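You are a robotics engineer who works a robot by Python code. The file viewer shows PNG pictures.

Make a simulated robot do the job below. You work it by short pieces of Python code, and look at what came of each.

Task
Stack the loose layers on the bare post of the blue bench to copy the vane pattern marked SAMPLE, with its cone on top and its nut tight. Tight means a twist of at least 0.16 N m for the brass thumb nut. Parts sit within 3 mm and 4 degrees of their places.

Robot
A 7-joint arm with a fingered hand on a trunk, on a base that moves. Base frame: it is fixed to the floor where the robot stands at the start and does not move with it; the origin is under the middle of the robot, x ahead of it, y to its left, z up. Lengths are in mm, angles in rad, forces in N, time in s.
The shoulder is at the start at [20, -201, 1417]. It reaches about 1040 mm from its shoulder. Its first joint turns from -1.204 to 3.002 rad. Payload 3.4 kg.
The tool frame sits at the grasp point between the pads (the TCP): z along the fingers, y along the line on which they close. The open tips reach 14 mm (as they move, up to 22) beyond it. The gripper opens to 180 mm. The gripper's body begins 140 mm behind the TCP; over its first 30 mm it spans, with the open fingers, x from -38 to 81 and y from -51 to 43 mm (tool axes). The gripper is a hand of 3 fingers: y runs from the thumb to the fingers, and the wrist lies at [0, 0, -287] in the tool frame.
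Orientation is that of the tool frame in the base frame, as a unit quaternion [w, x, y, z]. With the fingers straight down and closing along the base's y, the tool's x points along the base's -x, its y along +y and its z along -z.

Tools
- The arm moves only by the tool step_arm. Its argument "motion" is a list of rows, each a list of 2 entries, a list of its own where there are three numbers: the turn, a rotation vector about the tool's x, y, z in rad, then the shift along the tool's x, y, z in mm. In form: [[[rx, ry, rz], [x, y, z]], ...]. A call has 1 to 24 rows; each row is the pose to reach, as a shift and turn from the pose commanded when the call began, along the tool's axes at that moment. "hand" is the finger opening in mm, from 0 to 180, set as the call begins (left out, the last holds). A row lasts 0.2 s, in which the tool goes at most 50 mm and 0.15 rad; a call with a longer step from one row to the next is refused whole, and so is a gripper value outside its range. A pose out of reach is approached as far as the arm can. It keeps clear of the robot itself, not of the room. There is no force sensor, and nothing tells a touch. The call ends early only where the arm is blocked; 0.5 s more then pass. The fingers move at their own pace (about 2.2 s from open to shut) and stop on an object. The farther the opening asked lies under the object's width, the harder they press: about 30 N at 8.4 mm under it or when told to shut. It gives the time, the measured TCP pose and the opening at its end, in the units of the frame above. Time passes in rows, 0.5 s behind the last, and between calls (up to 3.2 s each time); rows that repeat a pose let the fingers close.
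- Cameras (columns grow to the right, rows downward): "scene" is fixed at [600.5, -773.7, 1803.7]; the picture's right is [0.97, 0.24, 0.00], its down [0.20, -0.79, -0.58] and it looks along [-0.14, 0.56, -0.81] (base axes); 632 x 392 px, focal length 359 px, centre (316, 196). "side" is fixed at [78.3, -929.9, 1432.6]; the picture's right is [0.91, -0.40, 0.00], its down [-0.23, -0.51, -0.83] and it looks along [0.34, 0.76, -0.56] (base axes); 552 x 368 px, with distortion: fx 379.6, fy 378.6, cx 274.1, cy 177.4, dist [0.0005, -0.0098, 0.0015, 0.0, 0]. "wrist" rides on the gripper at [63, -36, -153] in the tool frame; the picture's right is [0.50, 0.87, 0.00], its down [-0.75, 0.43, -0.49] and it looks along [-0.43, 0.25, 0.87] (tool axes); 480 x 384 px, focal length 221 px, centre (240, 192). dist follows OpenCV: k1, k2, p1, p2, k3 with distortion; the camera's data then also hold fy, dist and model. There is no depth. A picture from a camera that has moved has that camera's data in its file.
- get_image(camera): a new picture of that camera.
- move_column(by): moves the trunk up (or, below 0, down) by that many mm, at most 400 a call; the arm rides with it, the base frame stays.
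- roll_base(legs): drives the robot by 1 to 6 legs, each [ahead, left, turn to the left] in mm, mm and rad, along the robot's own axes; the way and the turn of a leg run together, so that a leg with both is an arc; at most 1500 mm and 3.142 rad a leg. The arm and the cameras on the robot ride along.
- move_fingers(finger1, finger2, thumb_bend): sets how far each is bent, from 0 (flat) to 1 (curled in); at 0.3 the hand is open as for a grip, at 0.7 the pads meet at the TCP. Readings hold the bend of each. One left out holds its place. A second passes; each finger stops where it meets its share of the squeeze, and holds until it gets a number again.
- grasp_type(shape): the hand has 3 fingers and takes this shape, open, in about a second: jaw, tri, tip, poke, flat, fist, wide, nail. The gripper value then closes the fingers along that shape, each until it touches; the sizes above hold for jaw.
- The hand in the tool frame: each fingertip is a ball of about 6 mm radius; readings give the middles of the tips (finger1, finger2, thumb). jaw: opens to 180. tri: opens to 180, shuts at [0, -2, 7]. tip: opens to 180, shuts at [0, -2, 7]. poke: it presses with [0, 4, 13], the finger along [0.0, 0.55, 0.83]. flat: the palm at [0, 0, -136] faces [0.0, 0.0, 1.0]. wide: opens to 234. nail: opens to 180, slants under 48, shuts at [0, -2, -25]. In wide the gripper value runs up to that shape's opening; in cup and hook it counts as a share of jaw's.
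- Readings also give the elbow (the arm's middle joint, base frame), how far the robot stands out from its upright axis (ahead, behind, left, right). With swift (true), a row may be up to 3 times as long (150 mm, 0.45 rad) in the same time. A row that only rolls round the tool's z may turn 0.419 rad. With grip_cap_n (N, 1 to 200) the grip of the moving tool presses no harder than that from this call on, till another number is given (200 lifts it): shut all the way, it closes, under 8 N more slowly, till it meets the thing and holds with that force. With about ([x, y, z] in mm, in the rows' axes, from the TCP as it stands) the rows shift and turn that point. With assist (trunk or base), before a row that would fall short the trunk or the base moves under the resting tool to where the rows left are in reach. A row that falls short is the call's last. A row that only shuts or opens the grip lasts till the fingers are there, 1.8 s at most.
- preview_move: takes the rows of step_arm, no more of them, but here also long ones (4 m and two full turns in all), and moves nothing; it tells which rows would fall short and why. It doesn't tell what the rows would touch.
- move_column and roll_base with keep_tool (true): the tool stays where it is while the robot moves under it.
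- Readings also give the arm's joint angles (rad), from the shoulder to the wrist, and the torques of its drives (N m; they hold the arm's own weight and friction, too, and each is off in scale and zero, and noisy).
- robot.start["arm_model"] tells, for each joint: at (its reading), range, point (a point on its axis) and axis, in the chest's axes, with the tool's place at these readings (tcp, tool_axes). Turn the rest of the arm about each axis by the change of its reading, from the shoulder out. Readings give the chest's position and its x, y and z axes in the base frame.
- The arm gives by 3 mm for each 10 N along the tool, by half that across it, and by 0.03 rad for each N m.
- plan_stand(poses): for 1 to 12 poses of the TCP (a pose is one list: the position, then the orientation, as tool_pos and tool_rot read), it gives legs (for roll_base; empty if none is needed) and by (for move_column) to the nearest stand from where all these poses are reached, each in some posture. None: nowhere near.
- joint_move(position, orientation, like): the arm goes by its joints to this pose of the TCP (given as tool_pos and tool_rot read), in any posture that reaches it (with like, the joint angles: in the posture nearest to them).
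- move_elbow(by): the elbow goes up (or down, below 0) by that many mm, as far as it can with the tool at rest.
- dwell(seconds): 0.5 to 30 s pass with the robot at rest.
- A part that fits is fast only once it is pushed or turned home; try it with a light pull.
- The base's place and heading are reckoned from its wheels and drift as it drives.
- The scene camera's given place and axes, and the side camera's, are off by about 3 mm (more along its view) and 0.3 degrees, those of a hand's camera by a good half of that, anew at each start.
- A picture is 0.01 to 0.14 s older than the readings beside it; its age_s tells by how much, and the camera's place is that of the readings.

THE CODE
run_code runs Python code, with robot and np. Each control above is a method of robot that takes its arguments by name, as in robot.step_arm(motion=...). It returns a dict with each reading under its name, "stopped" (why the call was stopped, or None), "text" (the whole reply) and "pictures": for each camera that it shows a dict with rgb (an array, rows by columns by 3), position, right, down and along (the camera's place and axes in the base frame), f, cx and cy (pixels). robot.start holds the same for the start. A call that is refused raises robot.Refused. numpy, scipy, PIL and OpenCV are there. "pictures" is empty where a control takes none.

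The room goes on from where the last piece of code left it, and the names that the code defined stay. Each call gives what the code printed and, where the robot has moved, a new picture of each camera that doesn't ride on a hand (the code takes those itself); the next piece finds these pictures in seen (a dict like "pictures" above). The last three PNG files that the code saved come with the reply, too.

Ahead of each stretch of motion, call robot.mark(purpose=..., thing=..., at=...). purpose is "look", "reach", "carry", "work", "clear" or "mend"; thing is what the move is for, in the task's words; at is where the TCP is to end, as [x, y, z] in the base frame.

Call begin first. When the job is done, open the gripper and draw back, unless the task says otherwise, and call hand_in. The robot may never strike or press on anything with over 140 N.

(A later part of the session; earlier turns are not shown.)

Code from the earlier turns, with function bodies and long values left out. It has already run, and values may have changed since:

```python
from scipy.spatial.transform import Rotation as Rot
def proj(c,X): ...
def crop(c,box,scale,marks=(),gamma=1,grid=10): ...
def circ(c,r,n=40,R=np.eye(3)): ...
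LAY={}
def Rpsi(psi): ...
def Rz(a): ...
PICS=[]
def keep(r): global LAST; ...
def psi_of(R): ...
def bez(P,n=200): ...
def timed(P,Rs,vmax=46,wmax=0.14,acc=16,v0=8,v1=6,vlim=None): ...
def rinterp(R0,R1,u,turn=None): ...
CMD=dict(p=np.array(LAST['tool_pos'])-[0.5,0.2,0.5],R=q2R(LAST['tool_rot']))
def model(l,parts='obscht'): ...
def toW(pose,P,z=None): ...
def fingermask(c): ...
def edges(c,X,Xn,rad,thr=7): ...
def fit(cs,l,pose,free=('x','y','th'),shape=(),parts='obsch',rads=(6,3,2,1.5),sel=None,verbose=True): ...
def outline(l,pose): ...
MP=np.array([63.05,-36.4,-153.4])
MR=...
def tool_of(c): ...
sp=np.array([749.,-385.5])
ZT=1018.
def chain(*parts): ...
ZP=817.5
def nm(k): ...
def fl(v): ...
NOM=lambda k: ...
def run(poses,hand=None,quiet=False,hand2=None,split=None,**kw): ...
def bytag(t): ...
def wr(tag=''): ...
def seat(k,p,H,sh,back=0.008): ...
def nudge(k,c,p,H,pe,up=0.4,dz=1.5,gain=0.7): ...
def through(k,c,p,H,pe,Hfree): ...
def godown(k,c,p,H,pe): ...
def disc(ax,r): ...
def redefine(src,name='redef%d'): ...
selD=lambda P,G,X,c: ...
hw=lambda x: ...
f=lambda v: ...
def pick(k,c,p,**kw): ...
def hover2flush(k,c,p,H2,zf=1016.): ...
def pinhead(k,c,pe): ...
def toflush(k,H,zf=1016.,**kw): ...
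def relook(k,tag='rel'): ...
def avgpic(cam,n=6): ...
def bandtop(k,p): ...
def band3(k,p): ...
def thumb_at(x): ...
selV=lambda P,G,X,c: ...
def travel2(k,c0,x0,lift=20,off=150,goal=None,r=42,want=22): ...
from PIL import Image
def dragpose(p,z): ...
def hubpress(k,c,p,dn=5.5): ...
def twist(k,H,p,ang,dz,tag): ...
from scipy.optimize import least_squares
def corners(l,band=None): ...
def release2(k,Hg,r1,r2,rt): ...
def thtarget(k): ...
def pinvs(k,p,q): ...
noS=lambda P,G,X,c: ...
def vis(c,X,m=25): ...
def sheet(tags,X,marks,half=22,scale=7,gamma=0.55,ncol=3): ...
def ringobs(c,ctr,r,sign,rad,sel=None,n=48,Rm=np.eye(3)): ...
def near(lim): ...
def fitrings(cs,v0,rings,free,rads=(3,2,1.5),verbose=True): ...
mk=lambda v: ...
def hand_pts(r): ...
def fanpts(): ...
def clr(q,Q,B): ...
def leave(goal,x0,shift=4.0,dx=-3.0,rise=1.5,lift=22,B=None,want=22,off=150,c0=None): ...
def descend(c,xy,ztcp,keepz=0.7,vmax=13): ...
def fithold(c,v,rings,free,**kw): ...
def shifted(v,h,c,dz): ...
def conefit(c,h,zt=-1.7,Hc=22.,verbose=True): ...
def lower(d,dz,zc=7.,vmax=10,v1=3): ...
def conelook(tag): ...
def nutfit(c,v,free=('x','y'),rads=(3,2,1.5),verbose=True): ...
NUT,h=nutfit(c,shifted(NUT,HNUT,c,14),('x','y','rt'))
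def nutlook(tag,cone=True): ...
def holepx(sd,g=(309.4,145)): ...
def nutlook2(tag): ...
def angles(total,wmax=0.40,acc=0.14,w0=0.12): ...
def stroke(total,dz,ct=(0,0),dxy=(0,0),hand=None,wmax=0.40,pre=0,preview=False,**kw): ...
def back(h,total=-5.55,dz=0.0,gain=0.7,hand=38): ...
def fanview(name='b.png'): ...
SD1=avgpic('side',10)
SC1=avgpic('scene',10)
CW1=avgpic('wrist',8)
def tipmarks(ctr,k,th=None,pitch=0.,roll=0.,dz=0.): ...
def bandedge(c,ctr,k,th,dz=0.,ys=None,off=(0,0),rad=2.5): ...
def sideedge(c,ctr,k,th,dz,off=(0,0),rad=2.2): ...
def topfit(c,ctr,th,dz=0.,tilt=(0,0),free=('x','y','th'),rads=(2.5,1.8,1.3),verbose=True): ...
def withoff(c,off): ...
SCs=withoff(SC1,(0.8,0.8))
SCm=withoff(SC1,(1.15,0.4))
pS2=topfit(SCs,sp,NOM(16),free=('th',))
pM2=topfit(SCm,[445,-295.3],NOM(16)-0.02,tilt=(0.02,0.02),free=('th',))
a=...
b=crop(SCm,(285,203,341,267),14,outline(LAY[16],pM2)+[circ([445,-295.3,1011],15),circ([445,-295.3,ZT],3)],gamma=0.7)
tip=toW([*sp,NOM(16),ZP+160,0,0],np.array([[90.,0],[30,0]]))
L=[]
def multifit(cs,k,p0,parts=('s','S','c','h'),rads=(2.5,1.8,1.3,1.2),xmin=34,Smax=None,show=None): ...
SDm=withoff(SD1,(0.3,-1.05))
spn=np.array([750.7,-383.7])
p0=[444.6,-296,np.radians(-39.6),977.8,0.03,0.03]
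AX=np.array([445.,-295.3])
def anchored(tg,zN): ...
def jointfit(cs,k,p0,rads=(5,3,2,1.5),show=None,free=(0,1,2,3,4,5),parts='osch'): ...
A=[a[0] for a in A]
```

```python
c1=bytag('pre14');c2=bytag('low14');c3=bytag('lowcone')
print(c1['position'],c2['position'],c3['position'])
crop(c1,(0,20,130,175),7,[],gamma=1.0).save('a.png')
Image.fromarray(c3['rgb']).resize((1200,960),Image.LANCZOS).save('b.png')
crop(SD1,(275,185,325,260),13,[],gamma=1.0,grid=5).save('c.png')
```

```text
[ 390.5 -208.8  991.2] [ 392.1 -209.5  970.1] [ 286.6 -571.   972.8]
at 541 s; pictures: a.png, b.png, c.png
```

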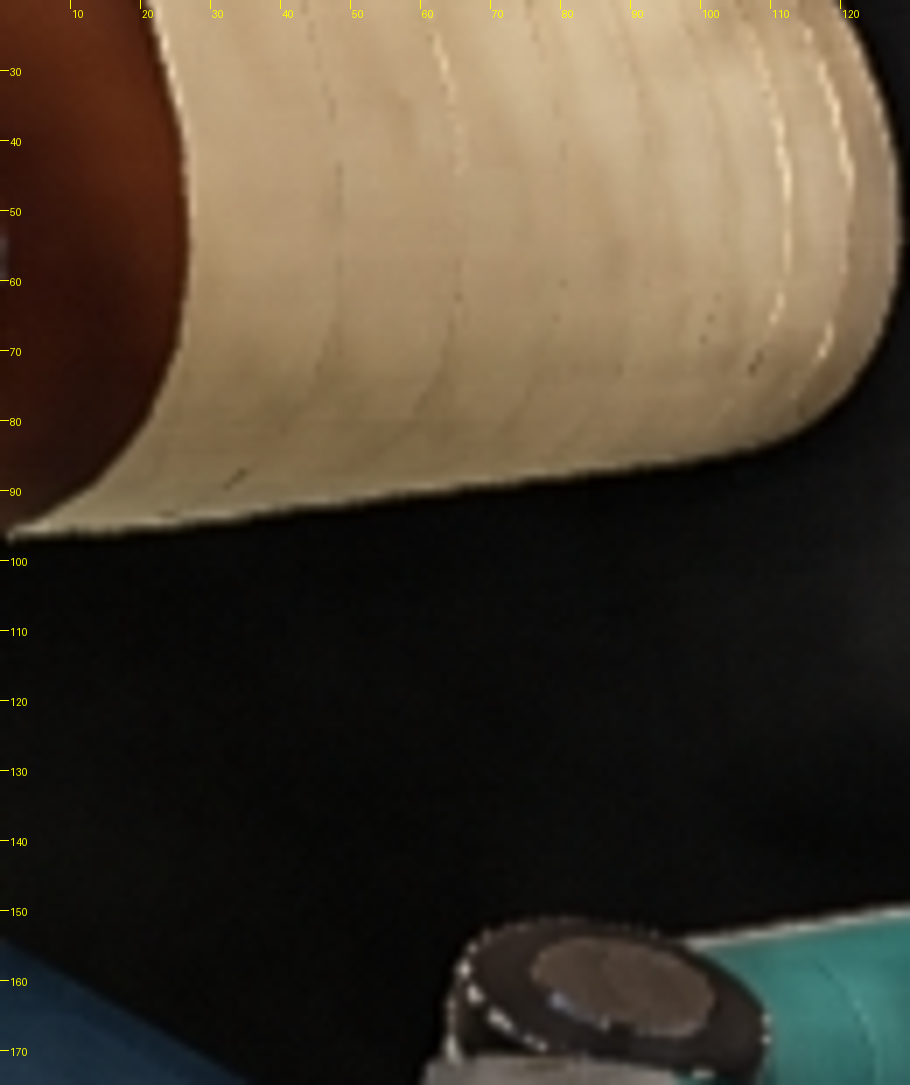

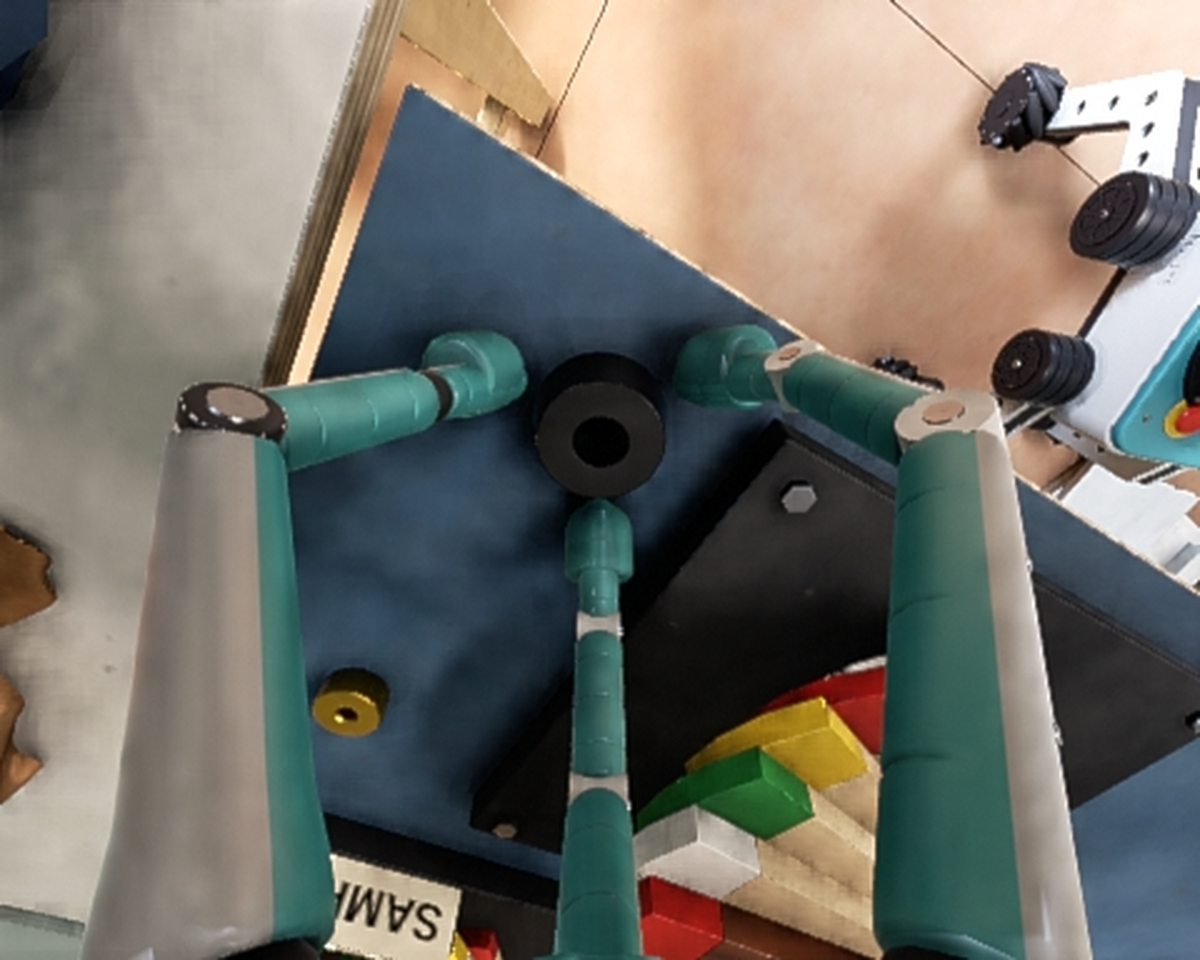

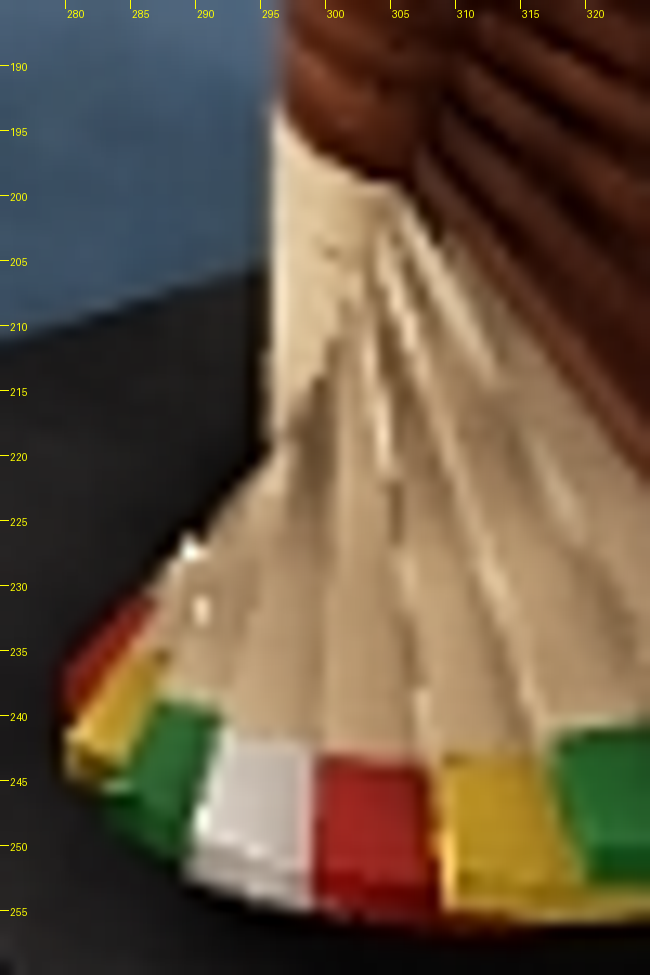

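```python
import inspect
from PIL import Image
print({k:(v if k not in ('pictures','text') else None) for k,v in LAST.items()} if isinstance(LAST,dict) else LAST)
for cam in ['scene','side','wrist']:
    r=robot.get_image(camera=cam)
    p=r['pictures'][cam]
    im=Image.fromarray(p['rgb']); im=im.resize((im.width*2,im.height*2),Image.LANCZOS); im.save(f'/tmp/now_{cam}.png')
```

```text
{'stopped': None, 't': 540.9, 'tool_pos': [447.2, -294.0, 1013.7], 'tool_rot': [0.001, 0.083, 0.997, -0.002], 'width': 26.4, 'shape': 'jaw', 'bend': [0.65, 0.67, 0.64], 'fingertips': [[19.0, 6.2, 6.8], [-8.5, 13.1, 5.9], [-0.4, -17.9, 6.4]], 'joint angles': [1.391, 2.082, -1.669, 2.426, 1.424, -1.337, -0.716], 'joint torques': [-1.91, 5.22, 8.04, 1.33, 0.1, -0.57, 0.5], 'elbow': [113.6, -429.8, 1391.0], "joints allow a turn about the tool's z of": [3.665, -2.269], 'trunk travel left (down, up)': [-472.0, 70.0], 'robot x, y, heading': [64.1, 141.6, 0.328], 'stands out': [289.0, 278.0, 268.0, 630.0], 'chest position': [70.8, 131.6, 1364.1], 'chest axes': [[0.9463, 0.3233, -0.0035], [-0.3233, 0.9463, 0.0072], [0.0056, -0.0057, 1.0]]}
at 541 s; pictures: now_scene.png, now_side.png, now_wrist.png
```

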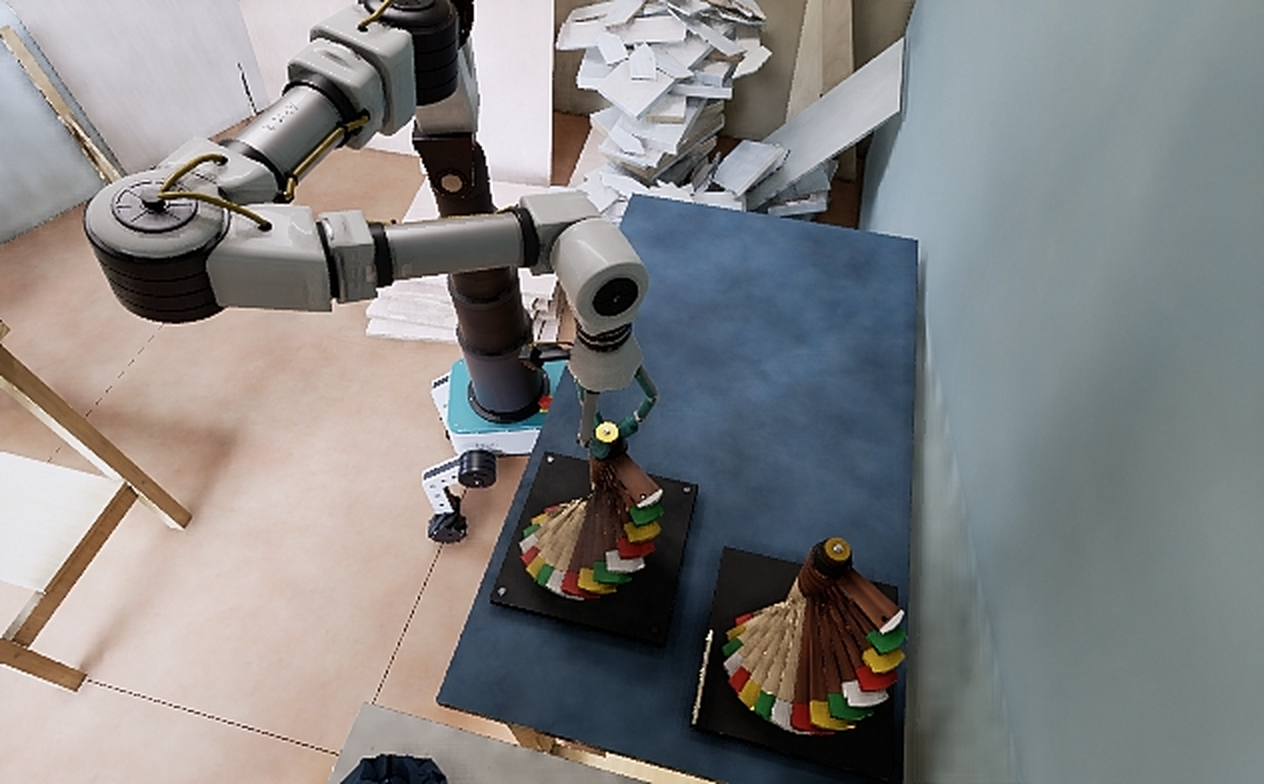

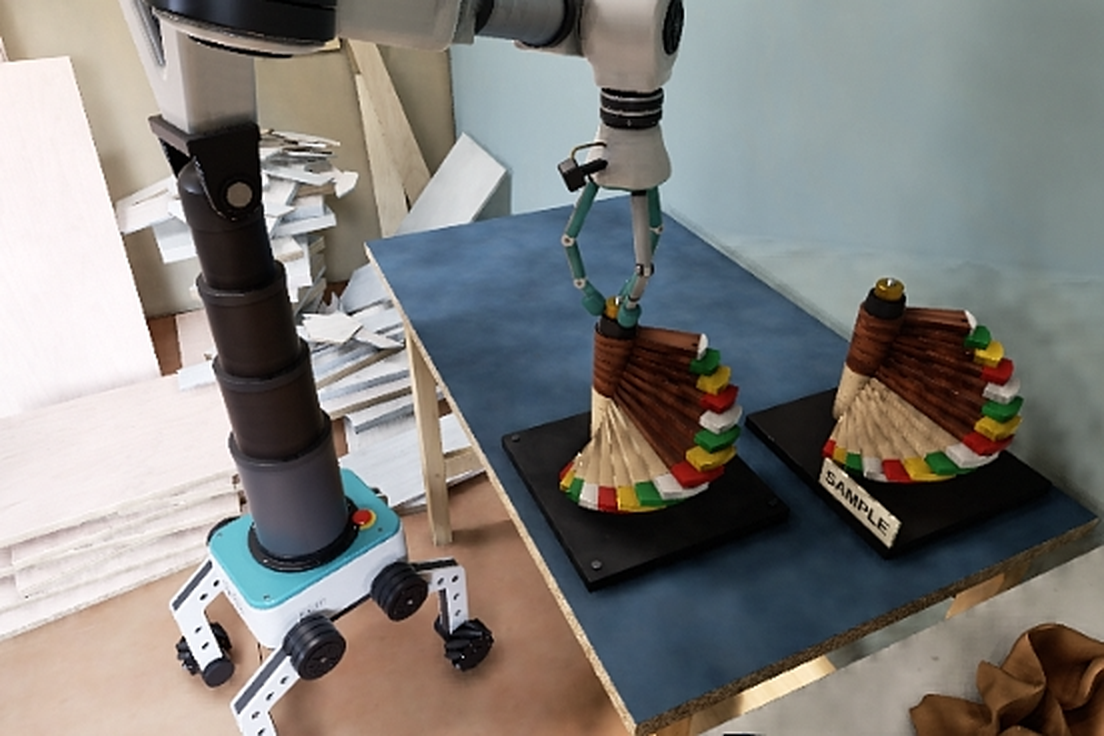

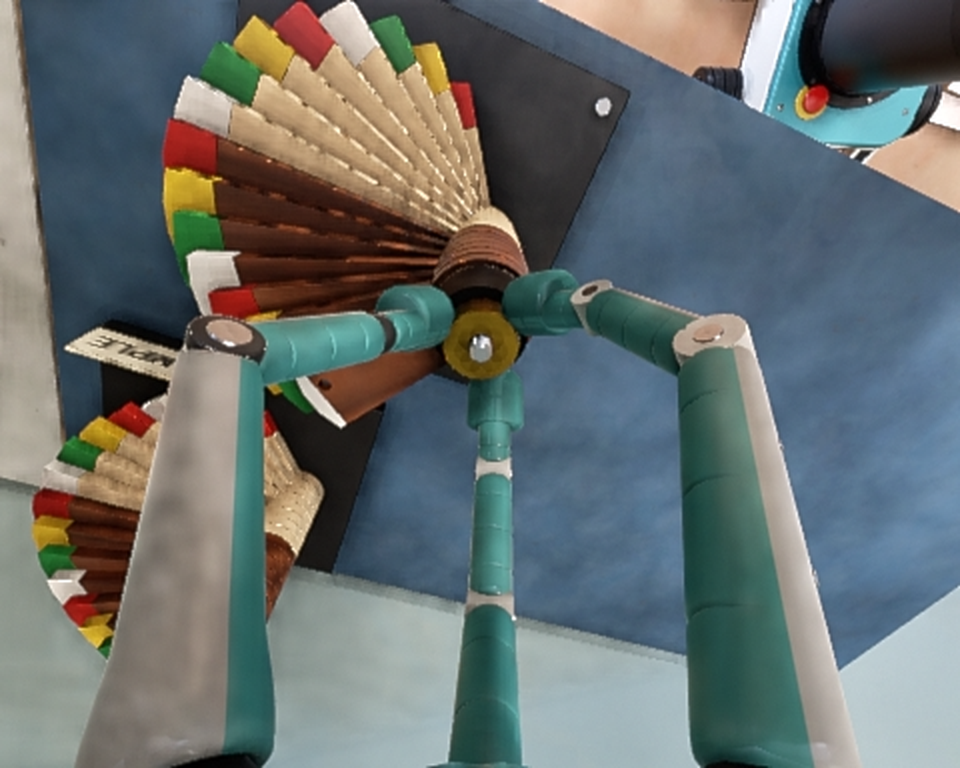

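```python
sdA=fanview('b0.png')
robot.mark(purpose='work',thing='brass thumb nut',at=fl(CMD['p']))
r=keep(robot.dwell(seconds=5))
print(r['t'],r['tool_pos'],r['tool_rot'],r['joint torques'],r['joint angles'],r['fingertips'],r['width'])
sdB=fanview('b.png')
CW2=avgpic('wrist',6)
d=np.abs(CW2['rgb'].astype(float)-CW1['rgb'].astype(float)).mean(2)
Image.fromarray(np.clip(d*6,0,255).astype(np.uint8)).resize((960,768)).save('a.png')
```

```text
tip shifts px [[-0.33, -0.08], [-0.56, -0.12], [-0.08, -0.11], [-0.03, -0.05]]
545.9 [446.8, -293.5, 1014.4] [0.001, 0.08, 0.997, -0.001] [-1.63, 5.43, 8.41, 0.21, -0.29, -0.68, 0.59] [1.391, 2.082, -1.669, 2.426, 1.426, -1.337, -0.723] [[16.5, 8.1, 6.3], [-9.8, 11.7, 5.6], [-0.1, -19.4, 5.7]] 27.8
tip shifts px [[-0.47, -0.07], [-0.71, -0.06], [-0.41, -0.39], [-0.14, -0.04]]
at 546 s; pictures: scene, side, b0.png, b.png, a.png
```

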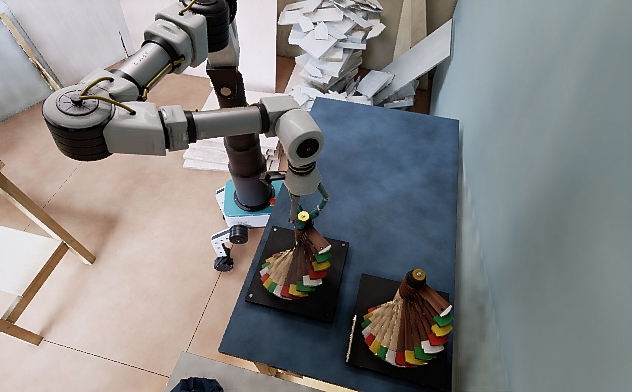

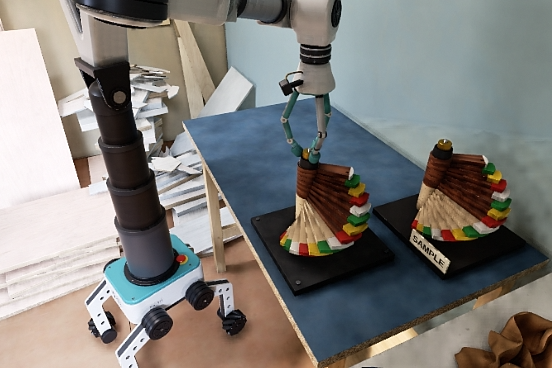

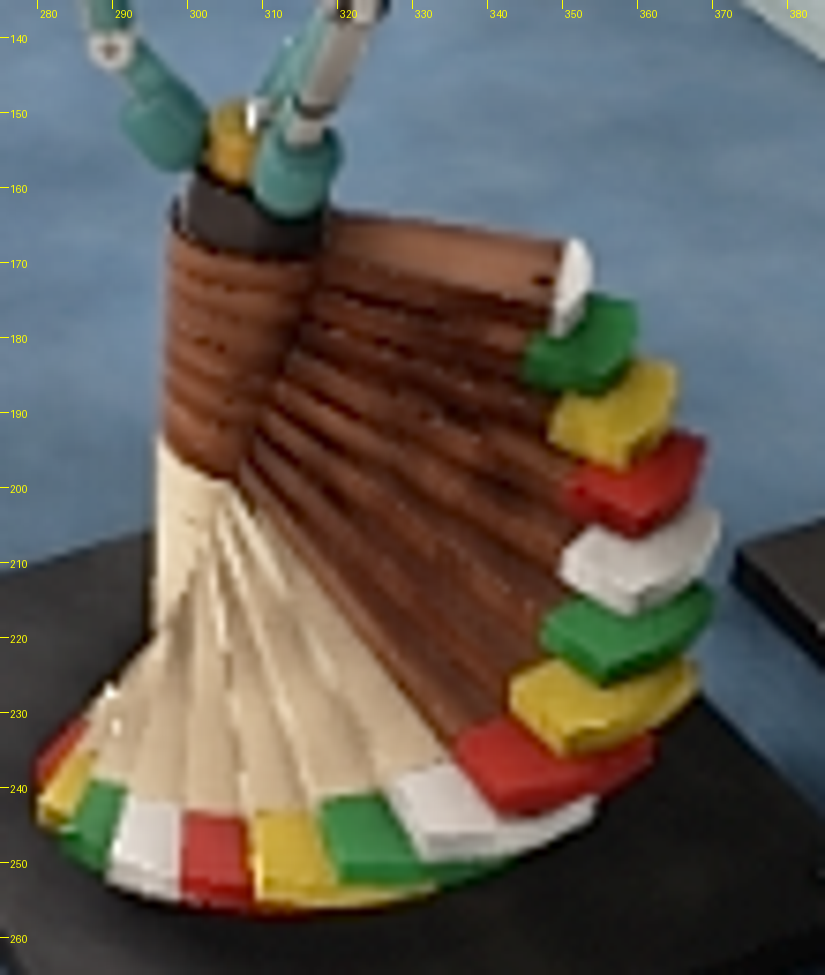

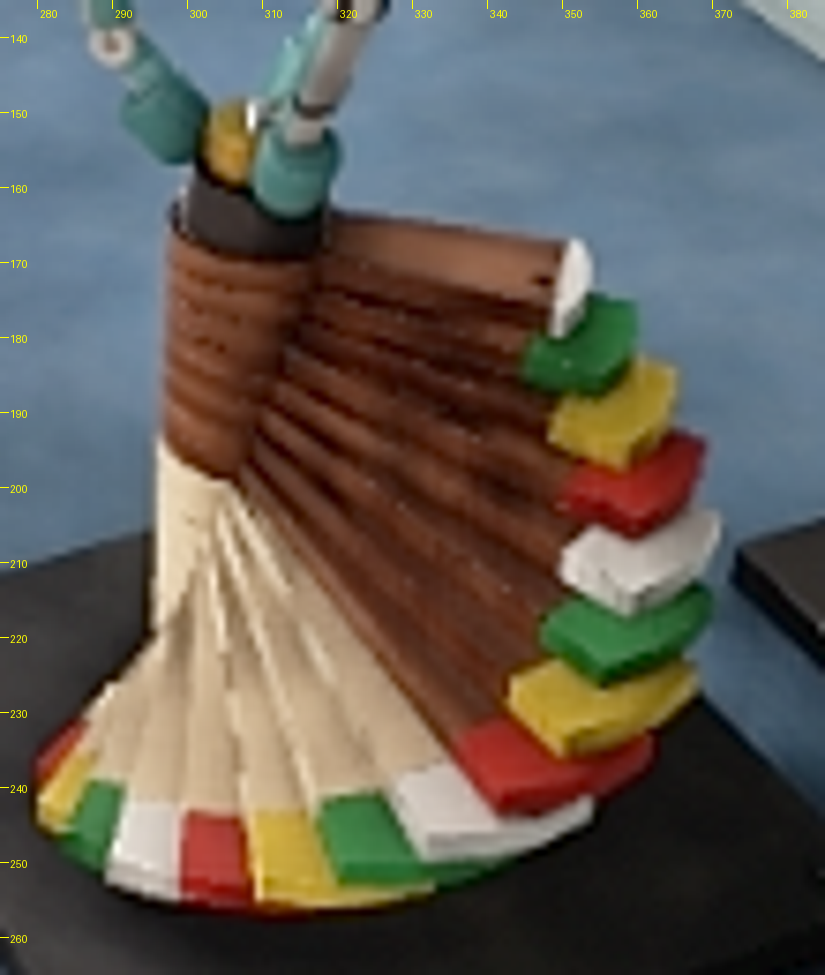

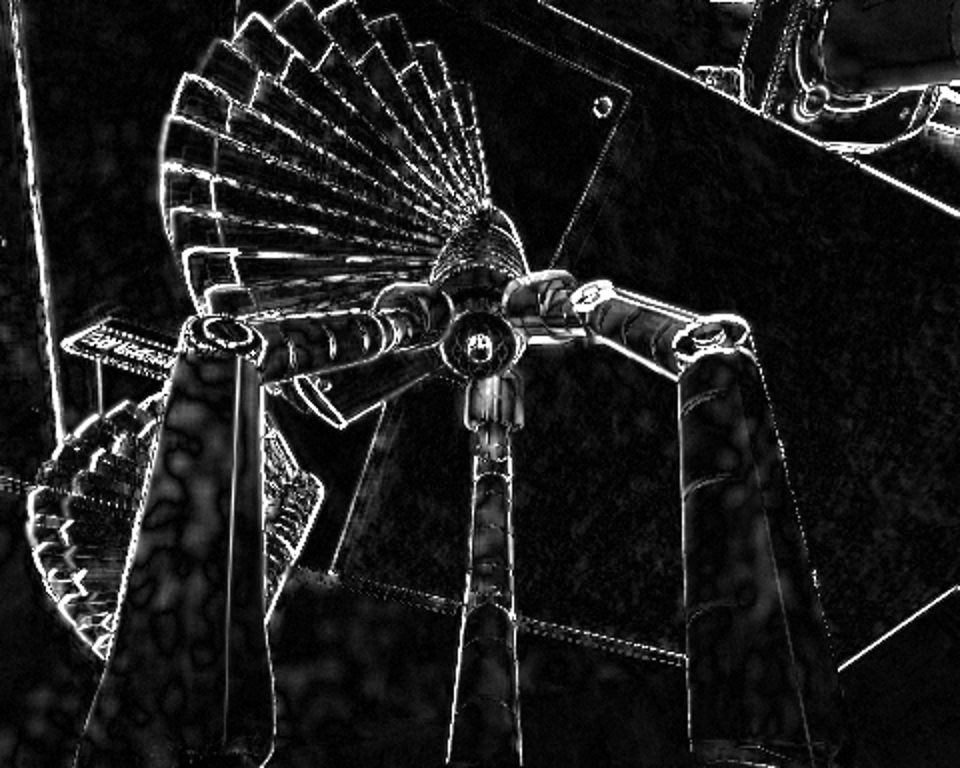

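```python
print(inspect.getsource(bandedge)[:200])
CW1_old=CW1;CW1=CW2
cA,rt=anchored('tight',1012.0);print('rt',rt)
for k in range(1,14):
    dz=-3.;th=NOM(k)
    try:
        for it in range(2):
            dz,g=bandedge(cA,AX,k,th,dz)
            if np.isnan(dz): dz=-3.;g=np.nan
            e,g2=sideedge(cA,AX,k,th,dz)
            if not np.isnan(e): th=NOM(k)+np.radians(e)
        print(k,'dz %.1f (g %.2f) yaw %.2f (g %.2f)'%(dz,g,e,g2))
    except Exception as ex: print(k,ex)
crop(cA,(70,0,290,230),4.3,[tipmarks(AX,k) for k in range(1,17)]+outline(LAY[16],[*AX,NOM(16),ZP+160,0,0]),gamma=0.7,grid=0).save('a.png')
SD2=avgpic('side',10);SC2=avgpic('scene',10)
crop(SD2,(275,135,385,265),7.5,[tipmarks(AX,k) for k in range(1,17)],gamma=0.7).save('b.png')
crop(SC2,(250,205,345,310),9,[tipmarks(AX,k) for k in range(1,17)],gamma=0.7).save('c.png')
```

```text
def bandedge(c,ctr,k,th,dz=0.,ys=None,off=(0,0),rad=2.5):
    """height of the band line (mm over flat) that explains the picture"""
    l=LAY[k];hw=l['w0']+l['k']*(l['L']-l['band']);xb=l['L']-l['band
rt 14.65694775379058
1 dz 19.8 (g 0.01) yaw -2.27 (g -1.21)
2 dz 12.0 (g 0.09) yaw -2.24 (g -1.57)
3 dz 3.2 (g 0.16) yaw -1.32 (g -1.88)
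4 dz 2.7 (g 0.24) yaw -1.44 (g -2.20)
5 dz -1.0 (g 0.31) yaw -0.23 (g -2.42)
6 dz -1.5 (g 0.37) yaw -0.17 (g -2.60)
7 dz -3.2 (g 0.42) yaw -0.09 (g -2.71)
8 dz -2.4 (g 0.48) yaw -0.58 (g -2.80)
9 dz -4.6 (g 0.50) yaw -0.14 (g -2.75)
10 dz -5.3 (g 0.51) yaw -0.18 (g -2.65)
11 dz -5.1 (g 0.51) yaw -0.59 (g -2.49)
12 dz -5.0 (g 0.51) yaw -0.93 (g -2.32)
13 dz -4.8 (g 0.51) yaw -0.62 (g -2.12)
at 546 s; pictures: a.png, b.png, c.png
```

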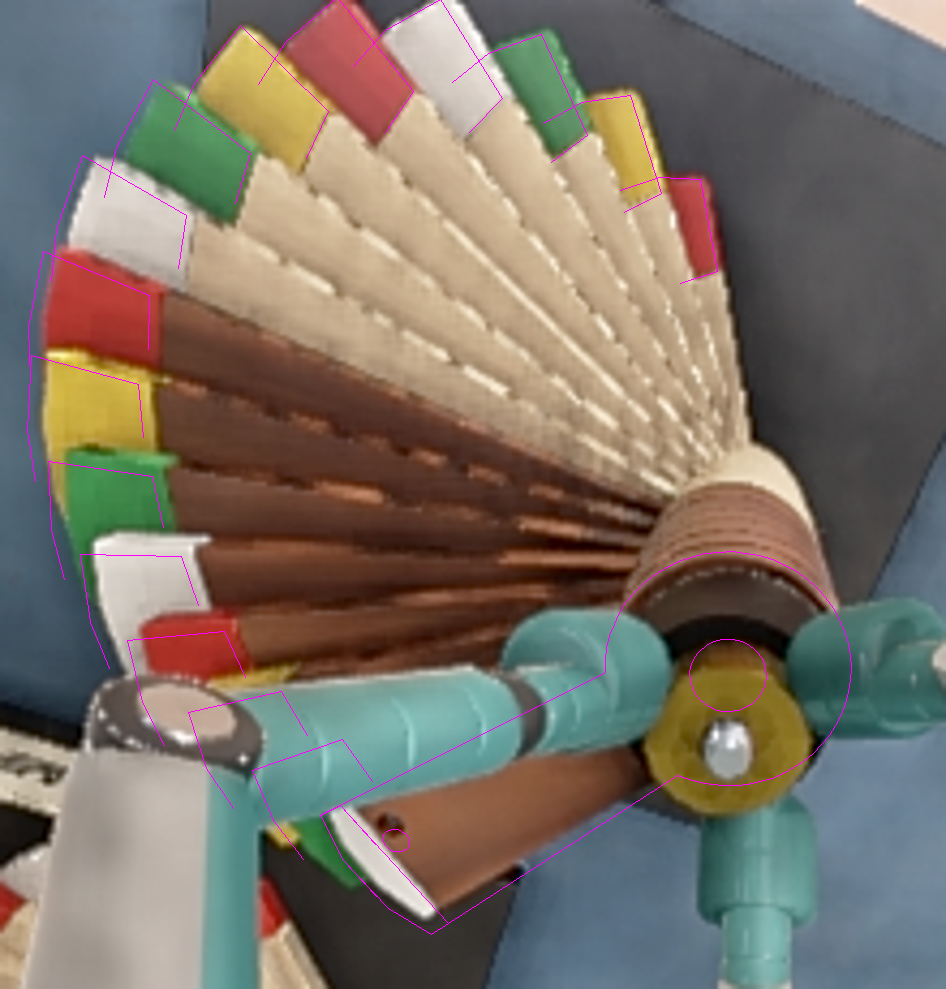

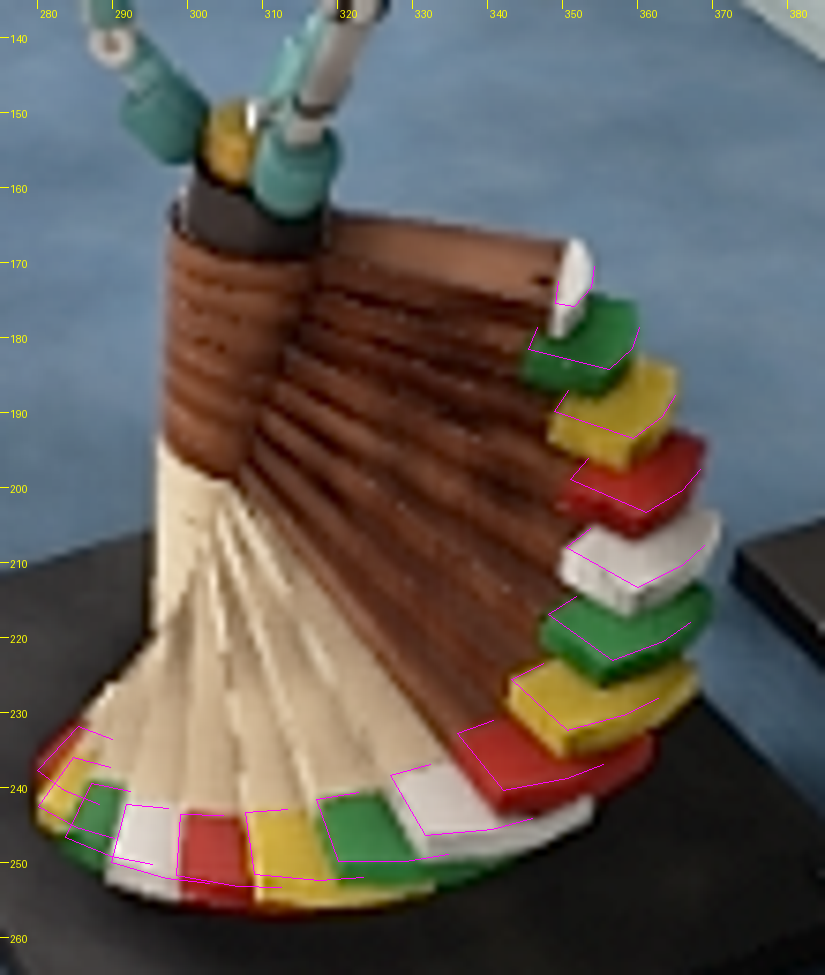

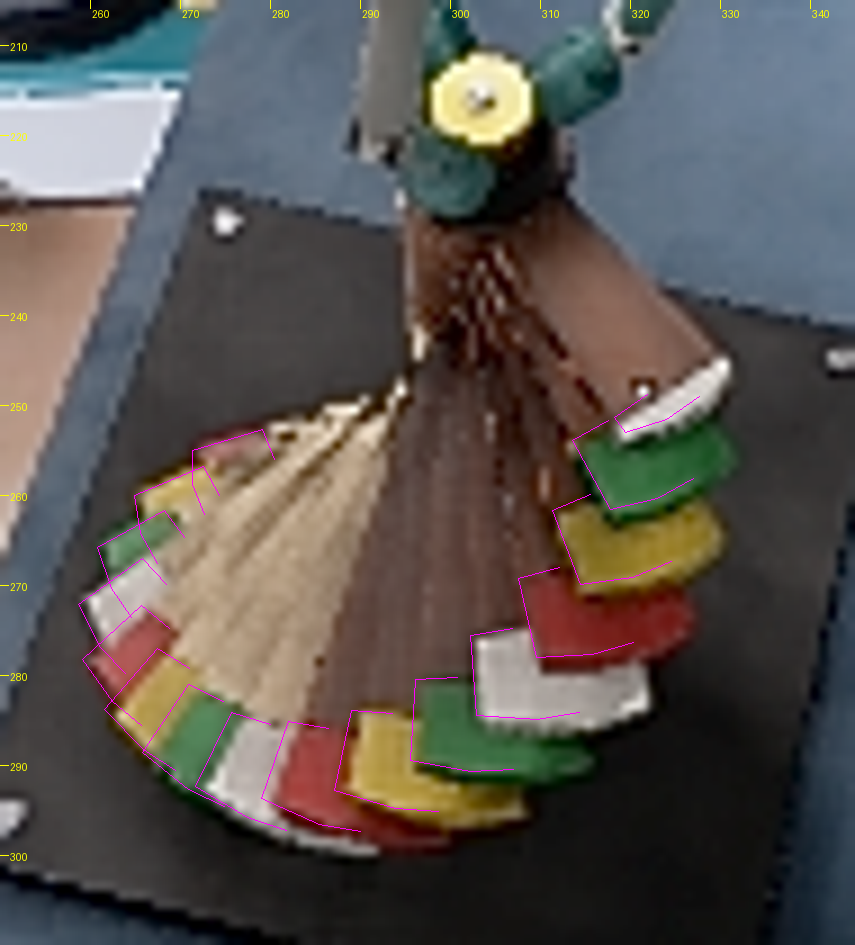

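```python
print(CMD['p'],np.degrees(psi_of(CMD['R'])))
def fakecam(p,R):
    Rc=R@MR
    return dict(position=p+R@MP,right=Rc[:,0],down=Rc[:,1],along=Rc[:,2],f=CW2['f'],cx=CW2['cx'],cy=CW2['cy'],rgb=CW2['rgb'])
print(fakecam(CMD['p'],CMD['R'])['right'],CW2['right'])
ims=[]
cands=[((540,-150,1085),170),((560,-190,1085),170),((560,-200,1085),150),((590,-200,1090),130)]
im=Image.new('RGB',(960,768))
for i,(p,ps) in enumerate(cands):
    c_=fakecam(np.array(p,float),Rpsi(np.radians(ps)))
    im.paste(crop(c_,(0,0,480,384),1,outline(LAY[16],[*AX,NOM(16),ZP+160,0,0])+[tipmarks(AX,k) for k in range(9,16)],grid=0),((i%2)*480,(i//2)*384))
    print(p,ps,c_['position'].round())
im.save('a.png')
```

```text
[ 443.62 -295.22 1015.35] 169.70027215435832
[-0.34  0.94  0.  ] [-0.36  0.93  0.  ]
(540, -150, 1085) 170 [ 472. -175. 1238.]
(560, -190, 1085) 170 [ 492. -215. 1238.]
(560, -200, 1085) 150 [ 487. -200. 1238.]
(590, -200, 1090) 130 [ 522. -175. 1243.]
at 546 s; pictures: a.png
```

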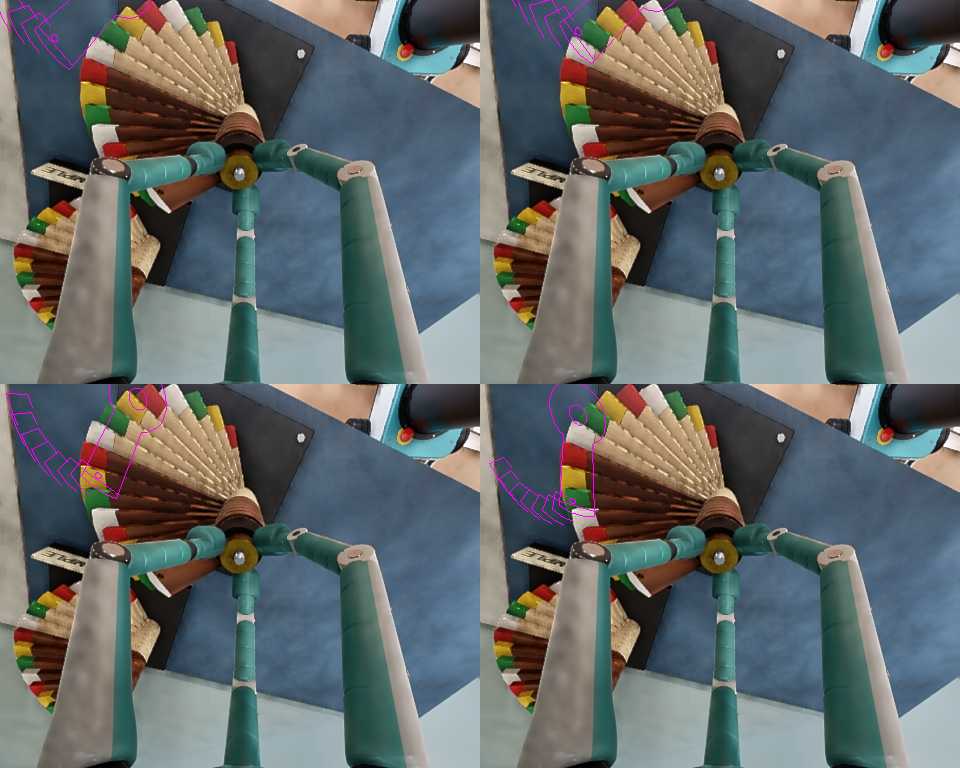

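```python
S,R0=CMD['p'].copy(),CMD['R'].copy()
G=np.array([570.,-205.,1088.]);RG=Rpsi(np.radians(125))
P=chain(np.linspace(S,S+[0,0,24],25),bez([S+[0,0,24],S+[0,0,62],[490,-262,1088],G],150))
s=np.r_[0,np.cumsum(np.linalg.norm(np.diff(P,axis=0),axis=1))];u=np.clip((s-22)/(s[-1]-22),0,1);u=u*u*(3-2*u)
poses=[(S,R0)]*2+timed(P,rinterp(R0,RG,u),vmax=36,acc=10,v0=4)
print(len(poses),[np.round(p[0]).tolist() for p in poses])
robot.mark(purpose='clear',thing='brass thumb nut',at=fl(G))
run(poses,hand=44)
cR=wr('retreat');cR['rgb']=avgpic('wrist',8)['rgb']
SD3=fanview('b.png');SC3=avgpic('scene',10)
crop(cR,(0,0,260,220),4,outline(LAY[16],[*AX,NOM(16),ZP+160,0,0]),gamma=0.7).save('a.png')
```

```text
12 [[444.0, -295.0, 1015.0], [444.0, -295.0, 1015.0], [444.0, -295.0, 1024.0], [444.0, -295.0, 1042.0], [454.0, -288.0, 1065.0], [474.0, -274.0, 1077.0], [491.0, -261.0, 1082.0], [508.0, -249.0, 1085.0], [526.0, -237.0, 1087.0], [545.0, -223.0, 1088.0], [561.0, -211.0, 1088.0], [570.0, -205.0, 1088.0]]
t 550.2 pos [ 571.9 -203.4 1085.7] err [ 1.9  1.6 -2.3] psi 125.08 roterr(deg) [-0.15 -0.05  0.08] w 45.8
   tips [[24.1, 13.9, 7.4], [-25.0, 14.8, 6.9], [-0.4, -27.9, 6.6]] q [1.41, 1.674, -1.374, 2.238, 1.597, -1.59, 0.284] tq [7.76, 4.18, 9.9, -0.24, -0.74, -0.13, -0.05]
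tip shifts px [[-0.16, -0.01], [-0.57, -0.02], [-0.26, -0.12], [-0.09, -0.17]]
at 550 s; pictures: scene, side, b.png, a.png
```

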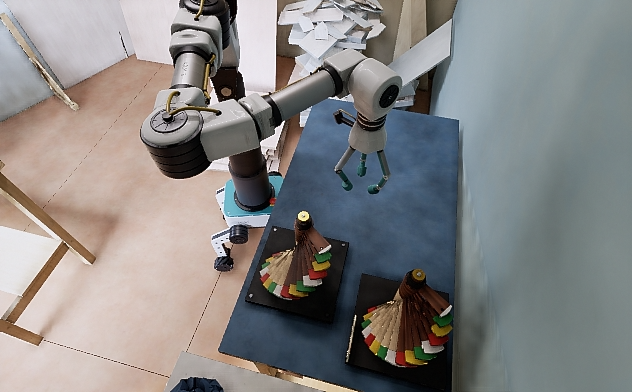

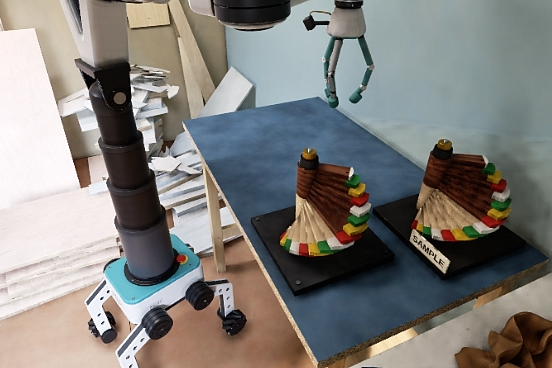

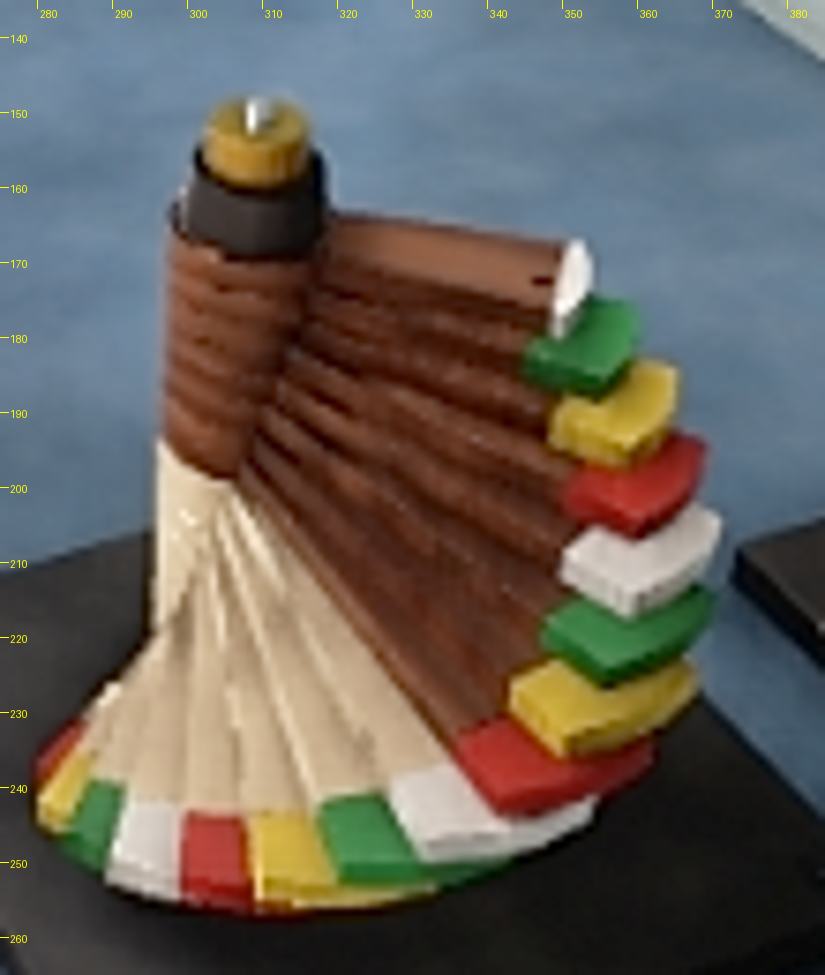

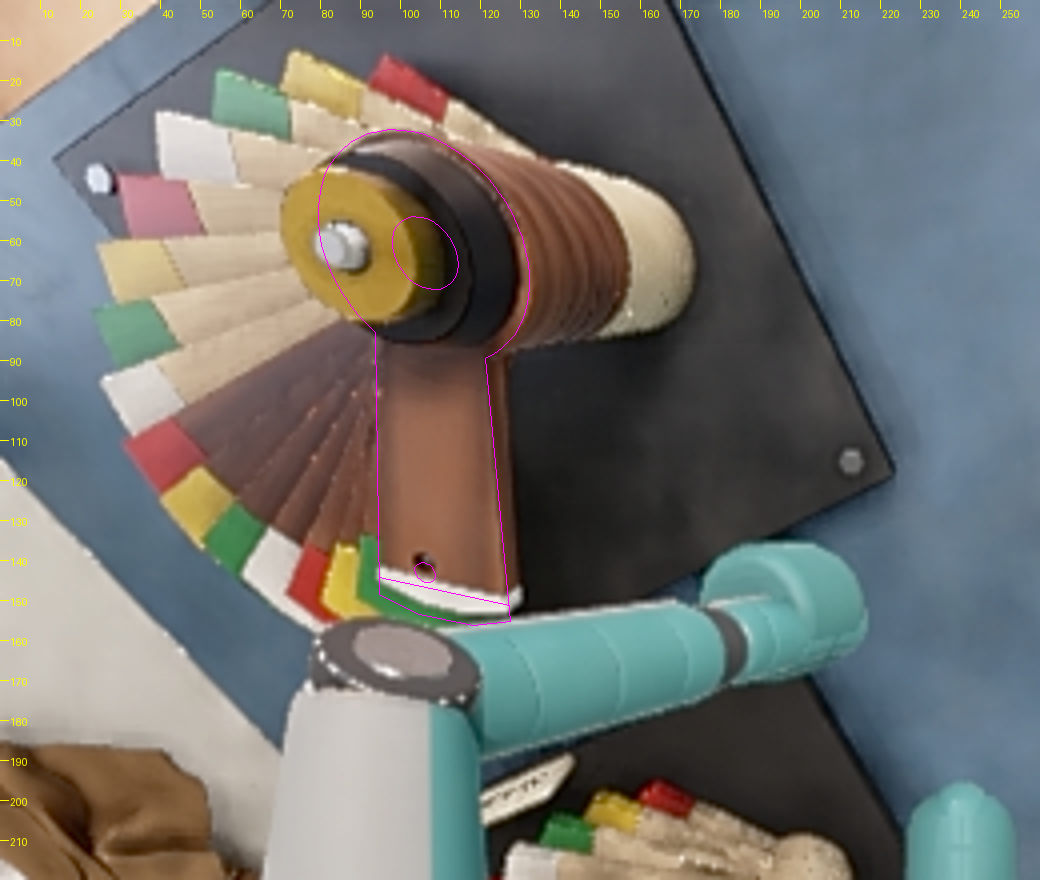

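```python
p0=[*AX,NOM(16)-np.radians(1.7),ZP+160.8,0,np.radians(2.3)]
print('wrist+side+scene');pa=multifit([cR,SD3,SC3],16,p0,show='a.png')
print('wrist+side');pb=multifit([cR,SD3],16,p0)
print('two wrists');pc=multifit([cR,cA],16,p0)
print('all');pd=multifit([cR,cA,SD3,SC3],16,p0)
print('joint');pe=jointfit([cR,cA],16,p0,show='b.png')
print('sample');ps_=multifit([SD3,SC3],16,[*sp,NOM(16),ZP+160,0,0])
print('mine');pm_=multifit([SD3,SC3],16,p0)
def tot(p): return np.degrees((Rot.from_matrix(Rz(p[2]-NOM(16)))*Rot.from_rotvec([p[4],p[5],0])).magnitude()).round(2)
print([tot(p) for p in (pa,pb,pc,pd,pe,ps_,pm_)])
crop(cR,(70,20,190,165),7,[],gamma=0.55).save('c.png')
```

```text
wrist+side+scene
th -40.22 roll -0.67 pitch 3.21 +- [0.2  0.37 0.28] n 225 off [[0.8, -0.2], [0.5, -1.5], [1.5, -0.0]]
wrist+side
th -40.29 roll -0.33 pitch 3.15 +- [0.23 0.4  0.31] n 148 off [[0.9, -0.2], [0.5, -1.5]]
two wrists
th -39.68 roll 2.12 pitch 1.58 +- [0.16 0.41 0.38] n 118 off [[1.1, -1.1], [-0.5, -0.9]]
all
th -39.91 roll -0.40 pitch 2.83 +- [0.15 0.35 0.27] n 274 off [[0.6, -0.5], [-0.9, 0.6], [0.4, -1.3], [1.4, 0.1]]
joint
xy [ 2.81 -0.18] z 973.38 th -40.84 roll 10.16 pitch 1.62 n 136 inl 0.63 z at r=87: 970.9
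sample
th -38.12 roll -0.64 pitch -1.38 +- [0.5  0.38 0.53] n 149 off [[0.3, -1.3], [1.5, 0.4]]
mine
th -40.20 roll -1.75 pitch 3.00 +- [0.51 0.38 0.52] n 154 off [[0.4, -1.4], [1.6, 0.0]]
[np.float64(3.96), np.float64(3.91), np.float64(3.13), np.float64(3.43), np.float64(10.67), np.float64(1.53), np.float64(4.11)]
at 550 s; pictures: a.png, b.png, c.png
```

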